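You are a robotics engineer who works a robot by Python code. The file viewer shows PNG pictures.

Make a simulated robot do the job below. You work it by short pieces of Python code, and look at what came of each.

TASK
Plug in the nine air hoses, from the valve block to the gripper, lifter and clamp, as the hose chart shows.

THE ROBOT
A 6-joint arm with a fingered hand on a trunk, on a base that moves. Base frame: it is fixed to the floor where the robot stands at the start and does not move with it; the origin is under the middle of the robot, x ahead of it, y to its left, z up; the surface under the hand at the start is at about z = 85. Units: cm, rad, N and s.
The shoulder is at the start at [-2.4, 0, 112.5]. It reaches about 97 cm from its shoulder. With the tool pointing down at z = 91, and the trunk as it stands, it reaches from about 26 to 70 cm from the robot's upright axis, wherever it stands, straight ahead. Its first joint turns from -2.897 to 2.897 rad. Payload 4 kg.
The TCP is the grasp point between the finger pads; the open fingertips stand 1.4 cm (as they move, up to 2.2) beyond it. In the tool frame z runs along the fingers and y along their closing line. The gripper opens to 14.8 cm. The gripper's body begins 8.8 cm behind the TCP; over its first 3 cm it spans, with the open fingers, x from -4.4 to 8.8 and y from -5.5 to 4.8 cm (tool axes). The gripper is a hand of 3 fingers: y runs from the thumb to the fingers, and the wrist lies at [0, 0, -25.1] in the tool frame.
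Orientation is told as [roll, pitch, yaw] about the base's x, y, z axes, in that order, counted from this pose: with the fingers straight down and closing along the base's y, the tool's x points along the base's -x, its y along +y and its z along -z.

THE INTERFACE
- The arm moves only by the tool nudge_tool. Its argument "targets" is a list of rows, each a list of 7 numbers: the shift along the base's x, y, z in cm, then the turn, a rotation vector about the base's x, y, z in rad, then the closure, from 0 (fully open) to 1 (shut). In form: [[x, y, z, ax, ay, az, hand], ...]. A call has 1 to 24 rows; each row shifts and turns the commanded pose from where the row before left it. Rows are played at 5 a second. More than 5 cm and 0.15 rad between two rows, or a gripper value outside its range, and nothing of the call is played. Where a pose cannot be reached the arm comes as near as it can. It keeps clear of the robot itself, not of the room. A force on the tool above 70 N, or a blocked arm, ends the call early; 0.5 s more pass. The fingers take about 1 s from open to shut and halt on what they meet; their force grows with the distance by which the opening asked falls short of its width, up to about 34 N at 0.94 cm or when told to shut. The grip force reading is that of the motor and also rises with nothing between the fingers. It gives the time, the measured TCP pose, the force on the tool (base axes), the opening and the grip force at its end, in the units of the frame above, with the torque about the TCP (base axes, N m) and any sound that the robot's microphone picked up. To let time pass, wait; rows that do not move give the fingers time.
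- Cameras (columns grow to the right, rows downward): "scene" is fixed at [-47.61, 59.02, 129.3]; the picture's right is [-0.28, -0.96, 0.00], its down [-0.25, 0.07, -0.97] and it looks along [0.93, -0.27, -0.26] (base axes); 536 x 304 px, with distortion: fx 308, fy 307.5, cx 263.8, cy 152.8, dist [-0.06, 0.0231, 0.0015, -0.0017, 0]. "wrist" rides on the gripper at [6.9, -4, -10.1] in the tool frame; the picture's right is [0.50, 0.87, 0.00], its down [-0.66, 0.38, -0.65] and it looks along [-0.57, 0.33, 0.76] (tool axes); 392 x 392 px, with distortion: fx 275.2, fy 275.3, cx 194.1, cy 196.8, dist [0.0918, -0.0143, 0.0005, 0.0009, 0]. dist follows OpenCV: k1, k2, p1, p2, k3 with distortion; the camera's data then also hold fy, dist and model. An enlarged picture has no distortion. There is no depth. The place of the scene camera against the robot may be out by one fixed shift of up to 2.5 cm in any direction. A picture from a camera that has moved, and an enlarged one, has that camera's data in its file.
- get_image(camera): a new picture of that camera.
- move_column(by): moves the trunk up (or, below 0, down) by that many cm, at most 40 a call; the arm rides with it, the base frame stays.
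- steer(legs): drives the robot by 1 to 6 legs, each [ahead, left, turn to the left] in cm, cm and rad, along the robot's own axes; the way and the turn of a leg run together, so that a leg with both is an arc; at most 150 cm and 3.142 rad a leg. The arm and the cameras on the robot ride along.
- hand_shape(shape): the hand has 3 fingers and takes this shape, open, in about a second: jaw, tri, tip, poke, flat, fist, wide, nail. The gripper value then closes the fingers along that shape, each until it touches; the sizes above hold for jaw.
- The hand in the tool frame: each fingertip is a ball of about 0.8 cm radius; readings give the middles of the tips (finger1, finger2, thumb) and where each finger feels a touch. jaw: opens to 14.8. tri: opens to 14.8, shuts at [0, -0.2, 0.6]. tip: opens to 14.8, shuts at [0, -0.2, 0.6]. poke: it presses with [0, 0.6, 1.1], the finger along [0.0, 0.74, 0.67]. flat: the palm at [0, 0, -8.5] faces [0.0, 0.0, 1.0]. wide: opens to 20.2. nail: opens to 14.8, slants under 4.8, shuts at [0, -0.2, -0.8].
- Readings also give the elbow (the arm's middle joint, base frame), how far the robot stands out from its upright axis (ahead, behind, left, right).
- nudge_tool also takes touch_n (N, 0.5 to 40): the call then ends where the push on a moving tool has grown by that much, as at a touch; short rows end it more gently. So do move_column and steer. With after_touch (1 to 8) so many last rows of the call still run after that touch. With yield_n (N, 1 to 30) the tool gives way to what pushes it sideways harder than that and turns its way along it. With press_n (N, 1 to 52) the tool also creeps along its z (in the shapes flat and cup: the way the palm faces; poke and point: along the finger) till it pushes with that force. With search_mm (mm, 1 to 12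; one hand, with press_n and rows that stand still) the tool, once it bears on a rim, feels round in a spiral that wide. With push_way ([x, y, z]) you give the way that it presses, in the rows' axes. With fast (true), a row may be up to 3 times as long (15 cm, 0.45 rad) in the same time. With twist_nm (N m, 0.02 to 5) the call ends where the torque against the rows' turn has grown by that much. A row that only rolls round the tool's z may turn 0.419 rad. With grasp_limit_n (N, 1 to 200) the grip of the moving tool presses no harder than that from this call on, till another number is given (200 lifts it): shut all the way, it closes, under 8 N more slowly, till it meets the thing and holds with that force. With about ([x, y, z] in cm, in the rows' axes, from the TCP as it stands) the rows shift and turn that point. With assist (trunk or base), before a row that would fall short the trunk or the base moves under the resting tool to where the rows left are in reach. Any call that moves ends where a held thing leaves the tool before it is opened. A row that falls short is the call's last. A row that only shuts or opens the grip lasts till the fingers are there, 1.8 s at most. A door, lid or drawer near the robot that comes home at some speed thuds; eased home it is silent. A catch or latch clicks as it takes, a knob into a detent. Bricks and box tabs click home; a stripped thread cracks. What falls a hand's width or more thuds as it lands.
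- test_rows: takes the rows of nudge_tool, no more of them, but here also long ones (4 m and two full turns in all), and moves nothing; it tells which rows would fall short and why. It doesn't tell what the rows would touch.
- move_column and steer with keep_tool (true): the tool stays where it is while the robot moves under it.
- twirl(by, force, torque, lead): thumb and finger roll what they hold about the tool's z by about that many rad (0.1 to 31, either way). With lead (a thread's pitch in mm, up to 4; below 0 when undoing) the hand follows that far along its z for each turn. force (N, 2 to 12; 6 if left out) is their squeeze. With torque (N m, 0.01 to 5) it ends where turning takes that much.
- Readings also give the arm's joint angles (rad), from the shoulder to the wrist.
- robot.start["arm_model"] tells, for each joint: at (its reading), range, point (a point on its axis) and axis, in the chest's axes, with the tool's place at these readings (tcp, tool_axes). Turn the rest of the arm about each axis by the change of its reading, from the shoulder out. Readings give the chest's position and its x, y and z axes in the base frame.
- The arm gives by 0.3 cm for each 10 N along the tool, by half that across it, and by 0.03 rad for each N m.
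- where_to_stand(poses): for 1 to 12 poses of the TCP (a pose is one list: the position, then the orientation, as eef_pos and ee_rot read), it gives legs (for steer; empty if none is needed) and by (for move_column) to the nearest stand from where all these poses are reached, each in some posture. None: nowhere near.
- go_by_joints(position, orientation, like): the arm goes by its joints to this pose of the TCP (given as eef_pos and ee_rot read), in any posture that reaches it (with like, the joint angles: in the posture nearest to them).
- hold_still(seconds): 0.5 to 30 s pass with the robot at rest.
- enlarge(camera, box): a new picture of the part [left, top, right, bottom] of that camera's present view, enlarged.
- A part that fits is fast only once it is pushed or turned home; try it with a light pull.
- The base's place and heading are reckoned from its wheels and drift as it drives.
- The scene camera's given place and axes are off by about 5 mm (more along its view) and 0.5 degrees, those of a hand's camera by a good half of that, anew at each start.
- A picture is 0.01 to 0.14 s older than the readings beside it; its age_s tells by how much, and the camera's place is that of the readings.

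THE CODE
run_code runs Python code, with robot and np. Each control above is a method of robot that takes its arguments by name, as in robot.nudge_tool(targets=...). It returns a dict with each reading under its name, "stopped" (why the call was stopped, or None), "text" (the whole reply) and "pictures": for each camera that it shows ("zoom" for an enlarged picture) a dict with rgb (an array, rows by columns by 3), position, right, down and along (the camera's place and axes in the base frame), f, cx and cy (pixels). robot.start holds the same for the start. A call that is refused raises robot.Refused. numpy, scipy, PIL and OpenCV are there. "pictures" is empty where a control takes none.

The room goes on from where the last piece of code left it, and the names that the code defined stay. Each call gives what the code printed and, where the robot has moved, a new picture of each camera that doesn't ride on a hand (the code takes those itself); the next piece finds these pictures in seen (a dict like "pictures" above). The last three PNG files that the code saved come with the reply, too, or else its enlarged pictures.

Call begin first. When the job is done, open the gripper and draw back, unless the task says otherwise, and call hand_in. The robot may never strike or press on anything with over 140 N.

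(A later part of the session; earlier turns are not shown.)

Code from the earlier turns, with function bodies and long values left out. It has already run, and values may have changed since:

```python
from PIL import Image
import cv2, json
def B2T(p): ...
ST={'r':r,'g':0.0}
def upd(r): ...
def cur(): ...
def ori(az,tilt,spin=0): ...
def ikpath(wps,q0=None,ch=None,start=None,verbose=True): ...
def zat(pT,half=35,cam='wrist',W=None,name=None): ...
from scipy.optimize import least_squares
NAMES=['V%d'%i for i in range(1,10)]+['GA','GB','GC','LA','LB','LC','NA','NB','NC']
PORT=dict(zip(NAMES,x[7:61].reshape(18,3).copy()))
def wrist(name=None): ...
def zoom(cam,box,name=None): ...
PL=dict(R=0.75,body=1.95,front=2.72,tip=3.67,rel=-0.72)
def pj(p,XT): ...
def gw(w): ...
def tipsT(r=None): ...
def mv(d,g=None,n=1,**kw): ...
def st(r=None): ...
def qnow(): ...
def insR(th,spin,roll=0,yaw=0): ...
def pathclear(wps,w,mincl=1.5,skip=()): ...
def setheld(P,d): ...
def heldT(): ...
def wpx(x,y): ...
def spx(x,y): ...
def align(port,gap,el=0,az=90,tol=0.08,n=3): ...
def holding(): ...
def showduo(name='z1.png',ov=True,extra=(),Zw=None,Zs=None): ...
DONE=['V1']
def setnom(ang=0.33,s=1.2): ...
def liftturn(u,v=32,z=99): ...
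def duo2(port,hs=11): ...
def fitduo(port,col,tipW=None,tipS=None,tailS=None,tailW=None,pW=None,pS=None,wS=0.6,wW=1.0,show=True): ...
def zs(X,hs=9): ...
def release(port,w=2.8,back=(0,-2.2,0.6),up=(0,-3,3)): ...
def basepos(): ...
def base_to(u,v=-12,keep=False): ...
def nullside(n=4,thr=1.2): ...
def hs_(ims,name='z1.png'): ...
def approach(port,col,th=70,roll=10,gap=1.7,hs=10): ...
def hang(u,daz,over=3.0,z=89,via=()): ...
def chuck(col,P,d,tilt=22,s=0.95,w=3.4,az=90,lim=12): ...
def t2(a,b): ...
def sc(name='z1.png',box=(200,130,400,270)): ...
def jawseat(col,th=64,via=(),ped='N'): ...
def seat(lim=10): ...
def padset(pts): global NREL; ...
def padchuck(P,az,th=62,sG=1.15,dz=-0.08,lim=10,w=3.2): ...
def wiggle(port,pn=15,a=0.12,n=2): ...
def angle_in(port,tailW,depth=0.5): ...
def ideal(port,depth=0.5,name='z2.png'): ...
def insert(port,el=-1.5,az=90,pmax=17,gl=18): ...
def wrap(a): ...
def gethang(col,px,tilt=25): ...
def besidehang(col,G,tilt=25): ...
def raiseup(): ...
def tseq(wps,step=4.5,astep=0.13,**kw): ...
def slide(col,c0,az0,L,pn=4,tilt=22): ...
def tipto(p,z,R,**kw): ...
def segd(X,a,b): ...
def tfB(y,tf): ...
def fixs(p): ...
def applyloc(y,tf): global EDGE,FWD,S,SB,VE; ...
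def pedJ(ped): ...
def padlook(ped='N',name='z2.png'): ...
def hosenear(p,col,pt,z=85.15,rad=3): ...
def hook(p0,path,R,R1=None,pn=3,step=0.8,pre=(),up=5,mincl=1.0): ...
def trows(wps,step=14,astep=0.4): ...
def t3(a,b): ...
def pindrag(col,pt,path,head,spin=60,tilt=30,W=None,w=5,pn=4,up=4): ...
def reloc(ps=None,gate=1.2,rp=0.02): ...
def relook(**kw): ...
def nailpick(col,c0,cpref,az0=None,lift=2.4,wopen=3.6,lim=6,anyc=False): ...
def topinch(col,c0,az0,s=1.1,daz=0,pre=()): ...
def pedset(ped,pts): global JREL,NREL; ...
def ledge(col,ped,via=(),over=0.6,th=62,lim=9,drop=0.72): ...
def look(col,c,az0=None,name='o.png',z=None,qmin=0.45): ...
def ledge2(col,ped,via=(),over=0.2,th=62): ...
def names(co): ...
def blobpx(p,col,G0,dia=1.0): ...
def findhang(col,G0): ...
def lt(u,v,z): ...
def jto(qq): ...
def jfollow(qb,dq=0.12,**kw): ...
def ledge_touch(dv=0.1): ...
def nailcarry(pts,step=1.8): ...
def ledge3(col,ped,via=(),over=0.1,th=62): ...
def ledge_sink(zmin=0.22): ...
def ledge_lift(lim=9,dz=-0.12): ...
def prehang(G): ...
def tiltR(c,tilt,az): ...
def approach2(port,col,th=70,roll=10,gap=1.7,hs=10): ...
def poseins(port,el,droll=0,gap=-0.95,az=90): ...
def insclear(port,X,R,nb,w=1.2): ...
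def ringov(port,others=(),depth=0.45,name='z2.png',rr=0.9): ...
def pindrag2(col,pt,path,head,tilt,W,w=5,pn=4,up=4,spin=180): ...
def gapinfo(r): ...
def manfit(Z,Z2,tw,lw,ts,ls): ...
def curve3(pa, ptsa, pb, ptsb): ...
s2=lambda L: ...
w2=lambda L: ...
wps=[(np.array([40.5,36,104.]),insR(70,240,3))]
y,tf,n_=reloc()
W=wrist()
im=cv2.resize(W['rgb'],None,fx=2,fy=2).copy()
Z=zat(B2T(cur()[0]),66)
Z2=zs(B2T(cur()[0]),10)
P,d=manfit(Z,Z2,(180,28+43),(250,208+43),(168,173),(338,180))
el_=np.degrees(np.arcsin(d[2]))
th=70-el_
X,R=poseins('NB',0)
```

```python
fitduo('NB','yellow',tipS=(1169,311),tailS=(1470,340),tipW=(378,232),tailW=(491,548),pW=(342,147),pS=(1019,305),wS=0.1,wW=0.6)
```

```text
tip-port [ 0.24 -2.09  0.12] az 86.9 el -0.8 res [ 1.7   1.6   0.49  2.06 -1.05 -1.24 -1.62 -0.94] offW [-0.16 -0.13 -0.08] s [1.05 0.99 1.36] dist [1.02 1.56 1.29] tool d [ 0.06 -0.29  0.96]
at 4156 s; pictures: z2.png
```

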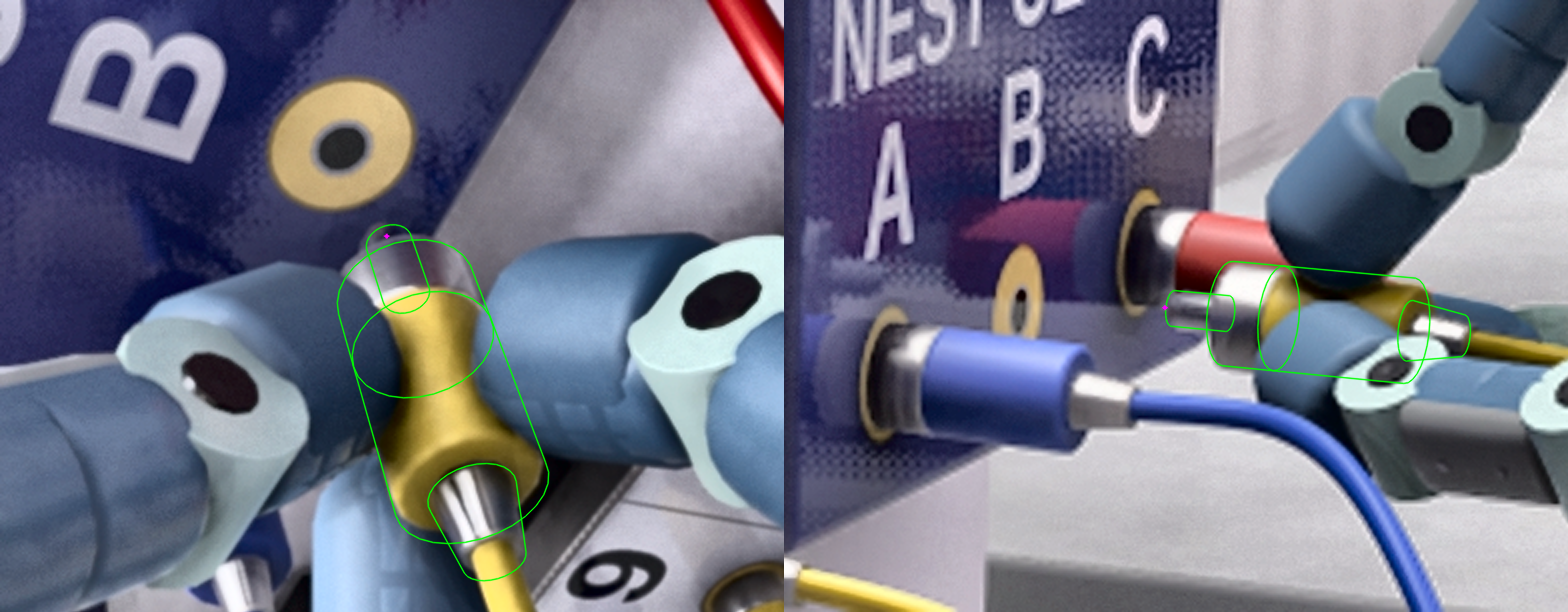

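```python
Zw,Zs=ST['Zw'],ST['Zs']
setnom(0.3,0.73);P0,d0=heldT();tp=tipsT()
tw,lw,ts,ls,pw,ps_=[np.array(a) for a in (wpx(378,232),wpx(491,548),spx(1169,311),spx(1470,340),wpx(342,147),spx(1019,305))]
def mk(y):
    d=d0+np.array([y[3],0,y[4]]);d/=np.linalg.norm(d);return P0+y[:3],d
def f(y):
    P,d=mk(y);e=tp-P;ds=np.linalg.norm(e-np.outer(e@d,d),axis=1);X=PORT['NB']+y[7:10]
    return np.r_[(pj(Zw,P+d*(PL['tip']-0.1))[0]-tw)/2,(pj(Zw,P+d*PL['rel'])[0]-lw)/2,(pj(Zs,P+d*PL['tip'])[0]-ts+y[5:7])/1,(pj(Zs,P+d*PL['rel'])[0]-ls+y[5:7])/1.5,(ds[0]-ds[1])/0.1,(ds.mean()-1.28)/0.1,y[5:7]/25,(pj(Zw,X)[0]-pw)/0.7,(pj(Zs,X)[0]-ps_+y[5:7])/1,y[7:10]/[1,1,0.3]]
s=least_squares(f,np.zeros(10));print(s.x,s.fun);P,d=mk(s.x);print(P+d*PL['tip']-PORT['NB']-s.x[7:10],d)
# ring size check
ring=np.array([pj(Zw,PORT['NB']+s.x[7:10]+0.9*np.array([np.cos(a),0,np.sin(a)]))[0] for a in np.linspace(0,2*np.pi,48)])*2;print(np.ptp(ring,axis=0))
```

```text
[  0.15   0.12  -0.16   0.06   0.    27.84 -10.08  -0.12   0.67  -0.19] [ 1.74  2.19 -0.39 -0.65  0.41 -1.27 -1.49  0.27 -0.75  0.15  1.11 -0.4  -0.69 -0.36  0.54  1.11 -0.12  0.67 -0.64]
[ 0.23 -2.16  0.15] [ 0.05  1.   -0.  ]
[141.75 126.5 ]
at 4156 s; pictures: none, as the robot has not moved
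```

```python
sh=np.array([-0.1,0.62,0,0]);applyloc(sh,lambda y,X: np.array(X)+y[:3])
fitduo('NB','yellow',tipS=(1169,311),tailS=(1470,340),tailW=(491,548),pW=(342,147),pS=(1019,305),wS=0.1,wW=0.6,show=False)
r=align('NB',1.1,el=0);duo2('NB',10);showduo('z2.png',ov=False)
```

```text
TH -38.28 V5 [18.39 56.79 89.12] edge 17.64
tip-port [ 0.23 -2.16  0.07] az 86.3 el -0.8 res [ 0.12  0.79  0.41  0.17 -1.04 -0.  ] offW [-0.04  0.06  0.15] s [0.7  0.62 1.  ] dist [1.13 1.27 1.5 ] tool d [ 0.07 -0.29  0.96]
tip-port [ 0.02 -1.15  0.05] [0. 1. 0.]
at 4158 s; pictures: scene, z2.png
```

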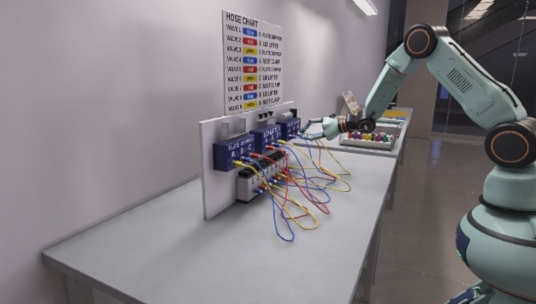

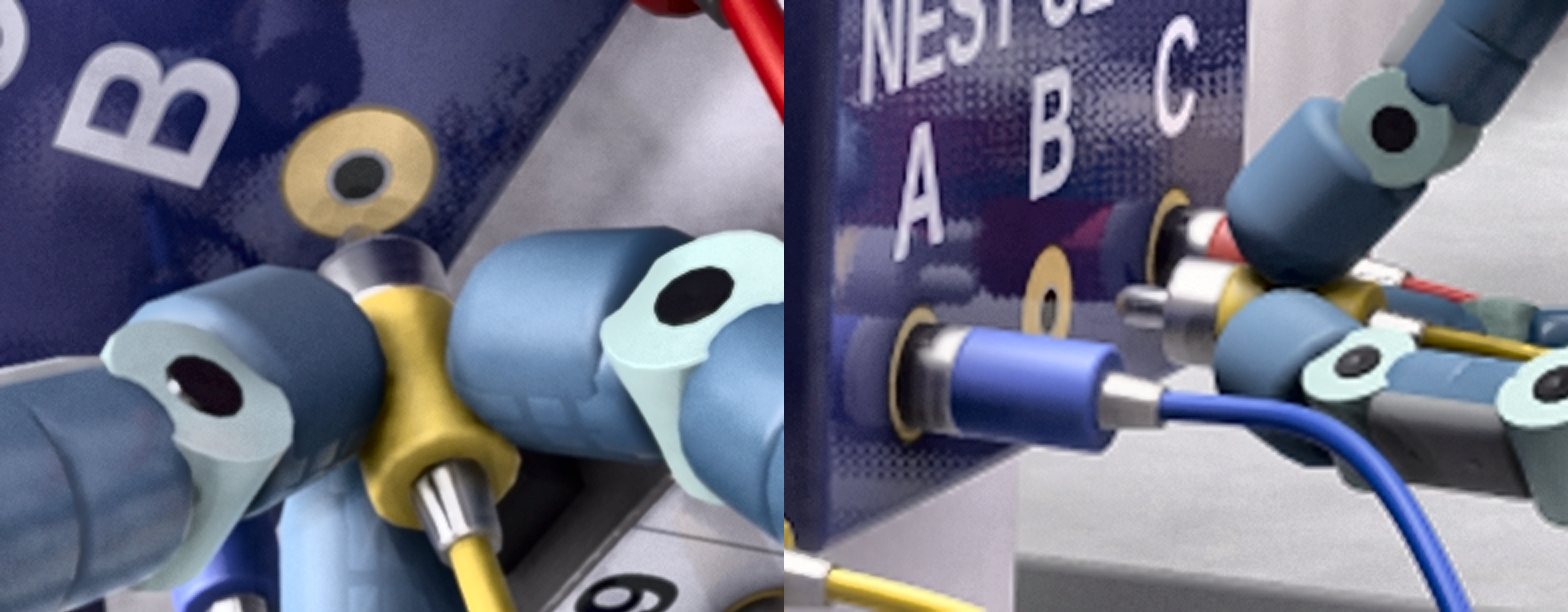

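```python
fitduo('NB','yellow',tipS=(1116,304),tailS=(1423,337),tipW=(354,238),tailW=(467,546),pW=(359,177),pS=(1049,305),wS=0.1,wW=0.6)
```

```text
tip-port [-0.08 -1.03  0.15] az 90.4 el 1.1 res [ 1.77  0.74  0.56  0.38  0.33 -0.66 -1.04  0.  ] offW [0.02 0.08 0.12] s [0.53 0.57 0.93] dist [1.21 1.13 1.4 ] tool d [ 0.06 -0.3   0.95]
at 4158 s; pictures: z2.png
```

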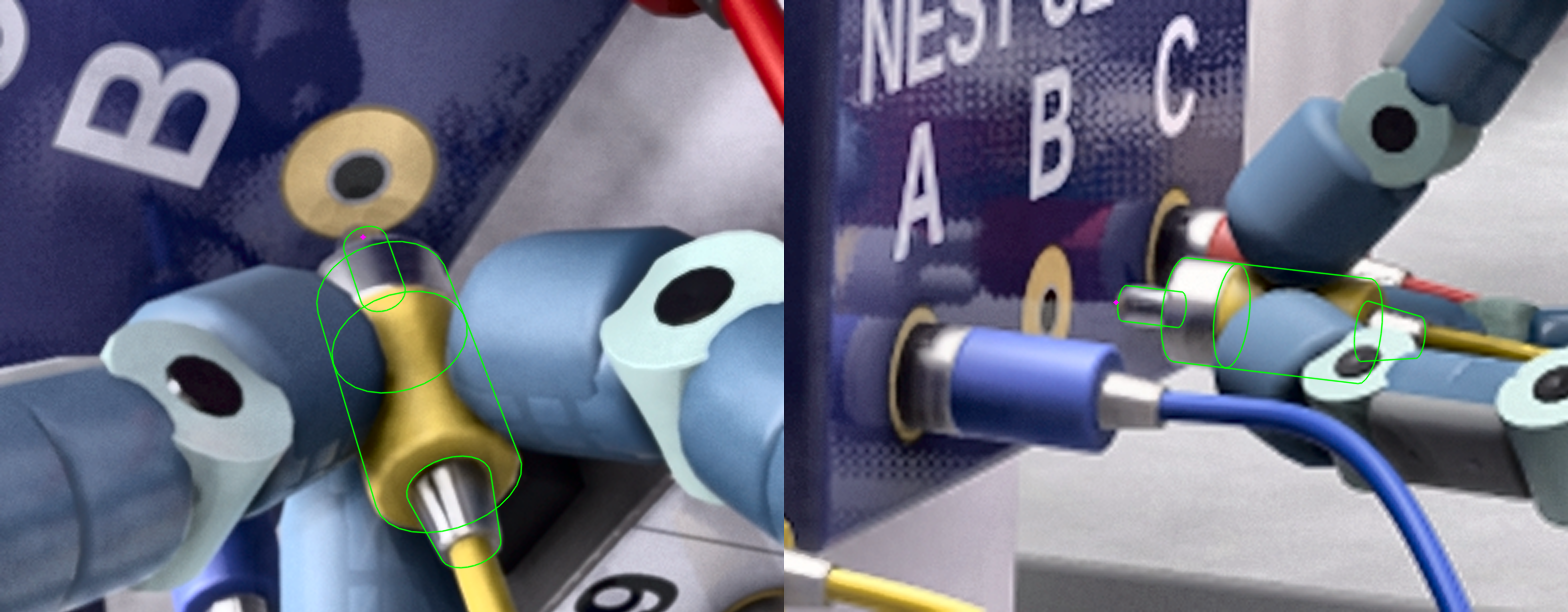

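```python
ok=insert('NB',el=0);print(ok)
```

```text
tip-port [ 0.15 -0.53  0.08] [-0.  1. -0.]
contact [0.14 0.54 0.  ] F [ 0.02 -5.91  0.09] []
10 [-0.06  0.67 -0.03] F [-0.15 -7.86  0.4 ] w 1.06 [] None
14 [-0.06  1.18 -0.12] F [ -0.27 -10.52   1.35] w 1.11 ['heard: snap'] None
True
at 4169 s; pictures: scene, z1.png
```

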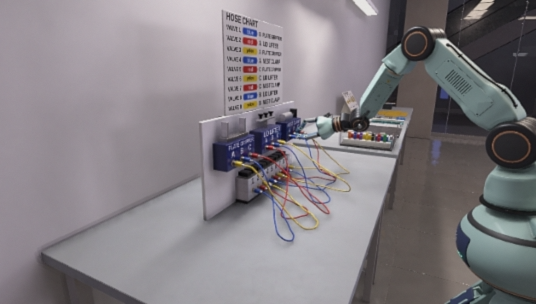

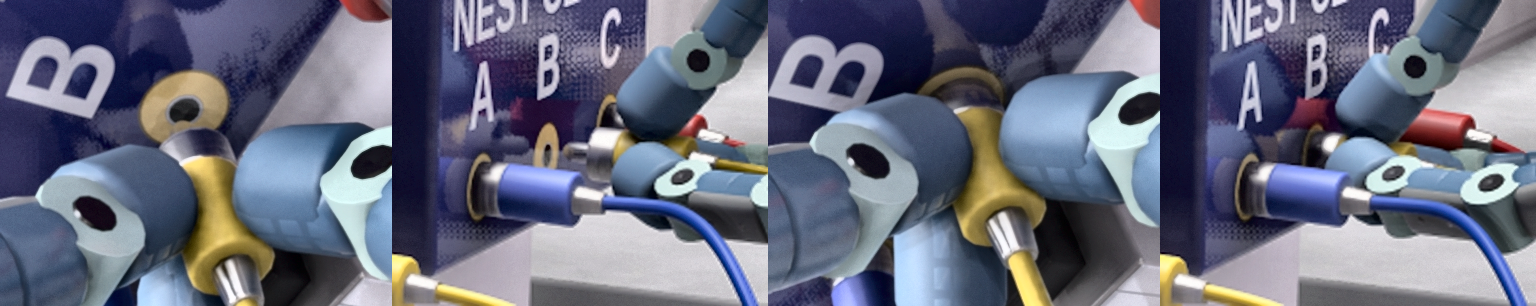

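```python
release('NB',w=2.6,back=(0,-3,0.3),up=(0,-3.5,1.5));st()
r=mv([0,-5,4],n=4,g=gw(4),touch_n=5);r=mv([0,-5,6],n=4,touch_n=5);st();print(DONE)
ZS=zoom('scene',[215,115,365,250]);Image.fromarray(cv2.resize(ZS['rgb'],None,fx=2,fy=2)).save('z1.png')
```

```text
pull [0.95 2.35 2.12] [ 0.04  1.05 -0.01]
T [ 39.29  54.18 102.01] F [-0.75 -0.34  0.8 ] w 2.71 ff 0.1 tips [[1.83, 1.08, 0.54], [-1.94, 1.02, 0.56], [0.05, -2.08, 0.5]] touch None | None []
T [ 39.19  47.7  103.67] F [ 0.4  -0.19 -0.2 ] w 2.64 ff 0.0 tips [[1.77, 1.03, 0.54], [-1.94, 1.02, 0.56], [0.05, -2.08, 0.5]] touch None | None []
T [ 39.42  37.73 113.75] F [-0.86 -0.68 -0.5 ] w 3.96 ff 0.0 tips [[2.38, 1.47, 0.6], [-2.42, 1.36, 0.56], [0.08, -2.84, 0.58]] touch None | None []
['V1', 'GB', 'V2', 'LA', 'V3', 'GA', 'V4', 'NA', 'V5', 'GC', 'V6', 'LC', 'V7', 'NC', 'V8', 'LB', 'V9', 'NB']
at 4184 s; pictures: scene, z2.png, z1.png
```

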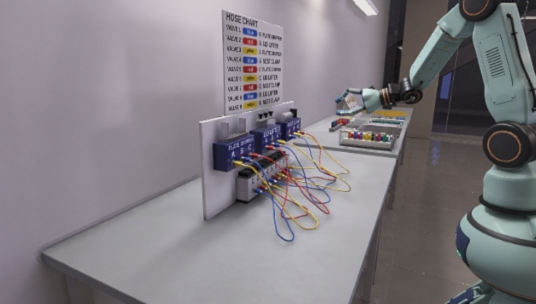

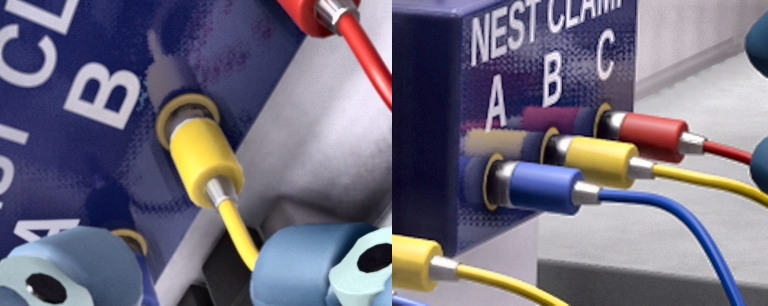

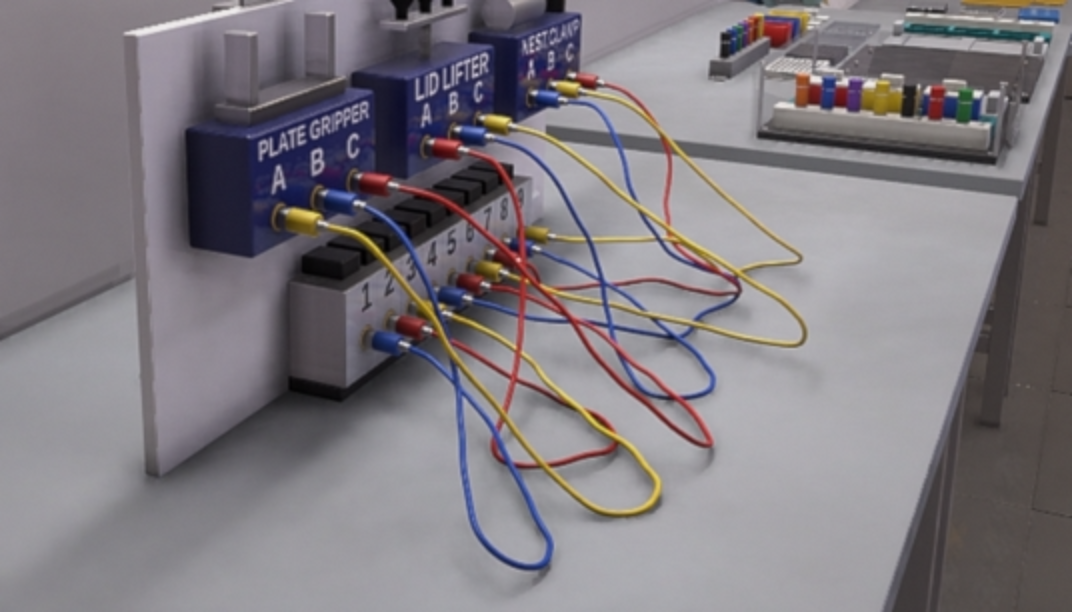

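```python
ims=[zoom('scene',b)['rgb'] for b in ([220,8,290,112],[228,145,272,175],[258,126,306,158],[248,158,296,198])]
Image.fromarray(np.vstack([np.hstack(ims[:2]),np.hstack(ims[2:])])).save('z1.png')
r=mv([0,0,0],g=0.0,n=4)
out=[]
for u in (30,19):
    wps=[(np.array([u,40,112.]),ori(92,48,200))];print(ikpath(wps,verbose=False),pathclear(wps,14));tseq(wps,settle=3)
    out.append(cv2.resize(wrist()['rgb'],None,fx=2,fy=2))
Image.fromarray(np.hstack(out)).save('z2.png')
```

```text
(array([ 0.39, -0.03,  0.  ,  2.12,  1.31,  0.33,  0.93]), np.float64(0.3111854139636443), np.float64(9.582078665665881e-05), np.float64(0.3305859699819295)) (12.05, 'L', 'tip')
(array([ 0.07, -0.08,  0.  ,  2.18,  0.76,  0.07,  1.65]), np.float64(0.3848599078400379), np.float64(6.509463077498378e-05), np.float64(0.07458162130046353)) (12.05, 'L', 'tip')
at 4189 s; pictures: scene, z1.png, z2.png
```

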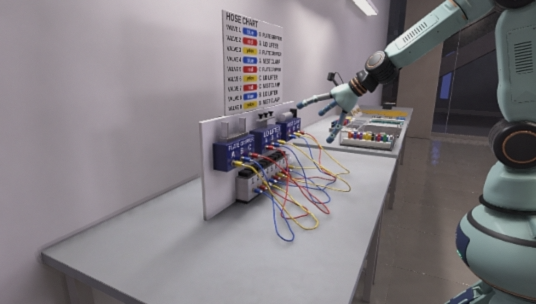

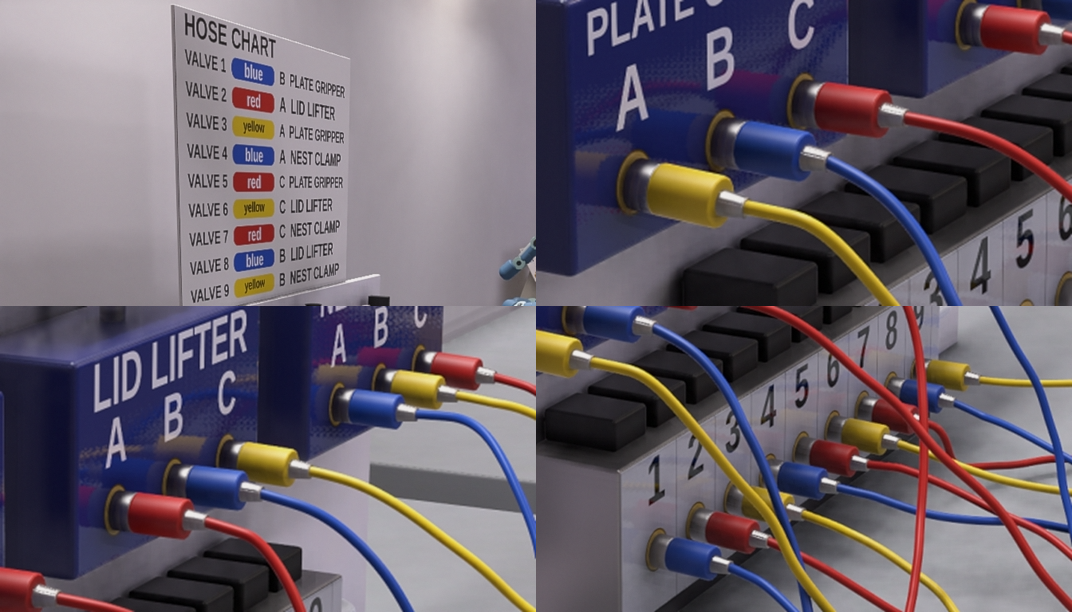

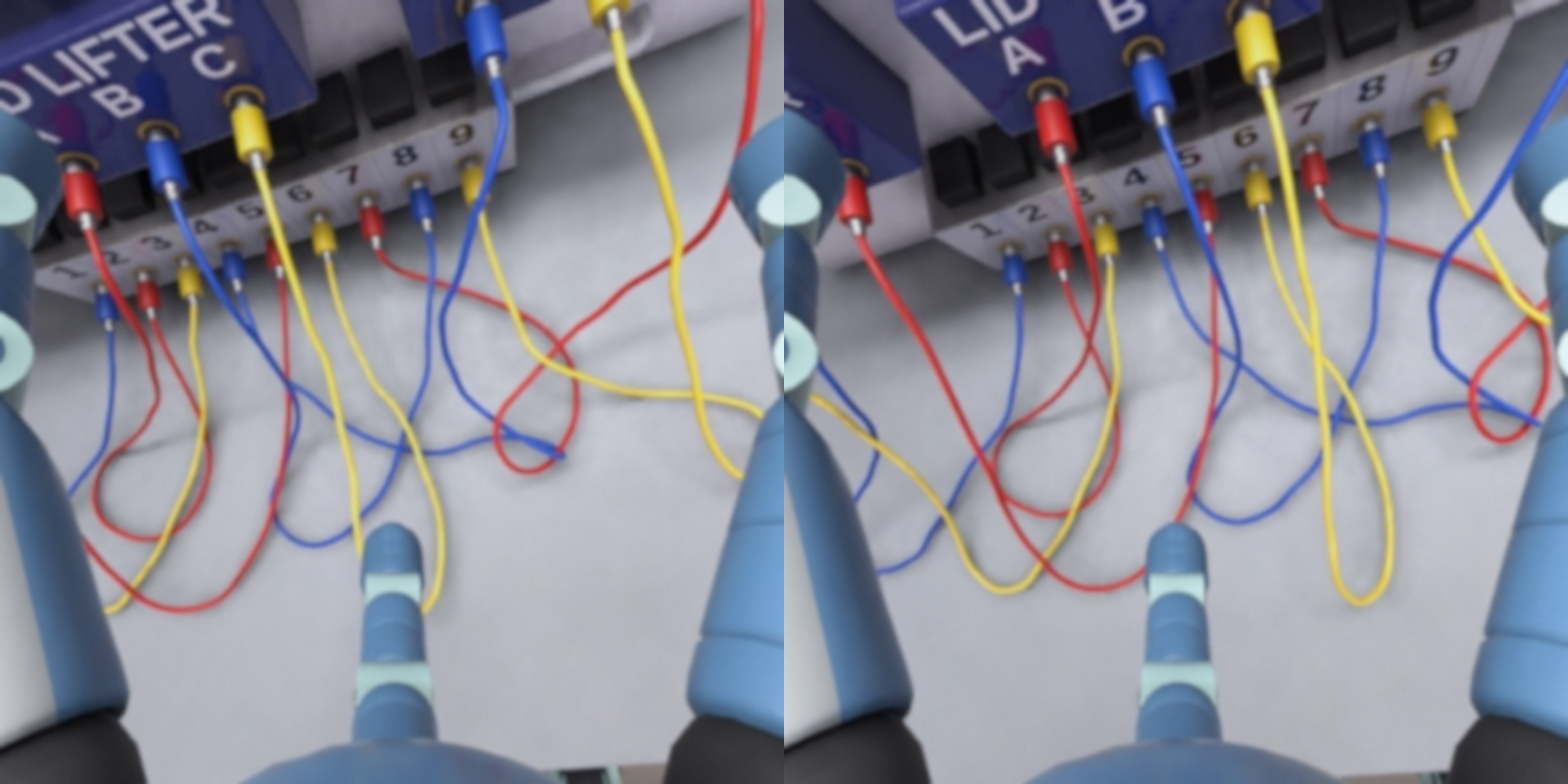

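```python
wps=[(np.array([30,34,116.]),ori(95,42,200)),(np.array([34,26,118.]),ori(95,35,195))];print(ikpath(wps,verbose=False),pathclear(wps,14));tseq(wps,settle=1)
base_to(18,-24);r=upd(robot.hold_still(seconds=3));st()
ZS=zoom('scene',[215,115,365,250]);Image.fromarray(cv2.resize(ZS['rgb'],None,fx=2,fy=2)).save('z1.png')
```

```text
(array([ 0.7 , -0.3 ,  0.  ,  2.13,  0.69,  0.82,  1.26]), np.float64(0.386430940461147), np.float64(9.730680711943942e-05), np.float64(0.16236668611866634)) (12.88, 'L', 'tip')
base [ 18.48 -24.03] 0.944 None
T [ 33.22  13.25 117.85] F [0.02 0.03 0.  ] w 14.75 ff 0.1 tips [[7.08, 4.1, 0.61], [-7.08, 4.04, 0.5], [0.04, -8.17, 0.63]] touch None | None []
at 4196 s; pictures: scene, z1.png
```

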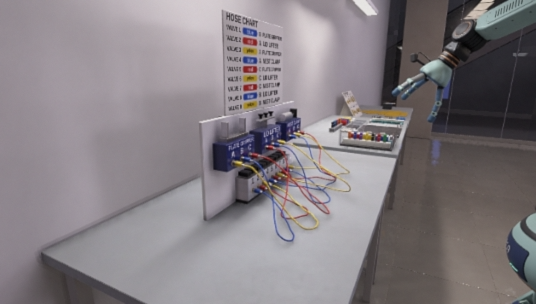

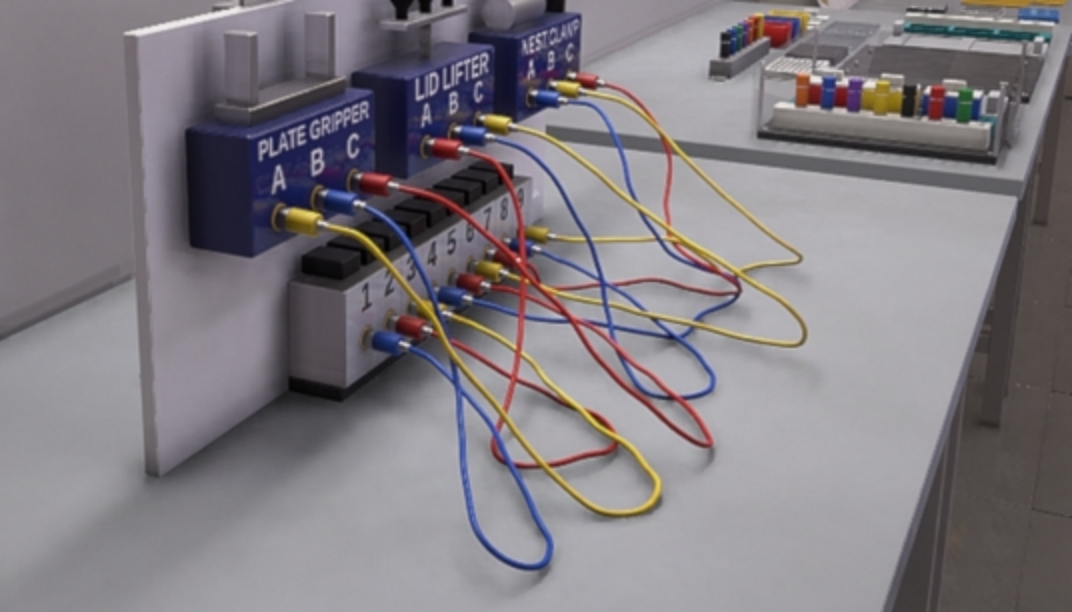

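Request:
hand_in()

```text
Handed in.
```

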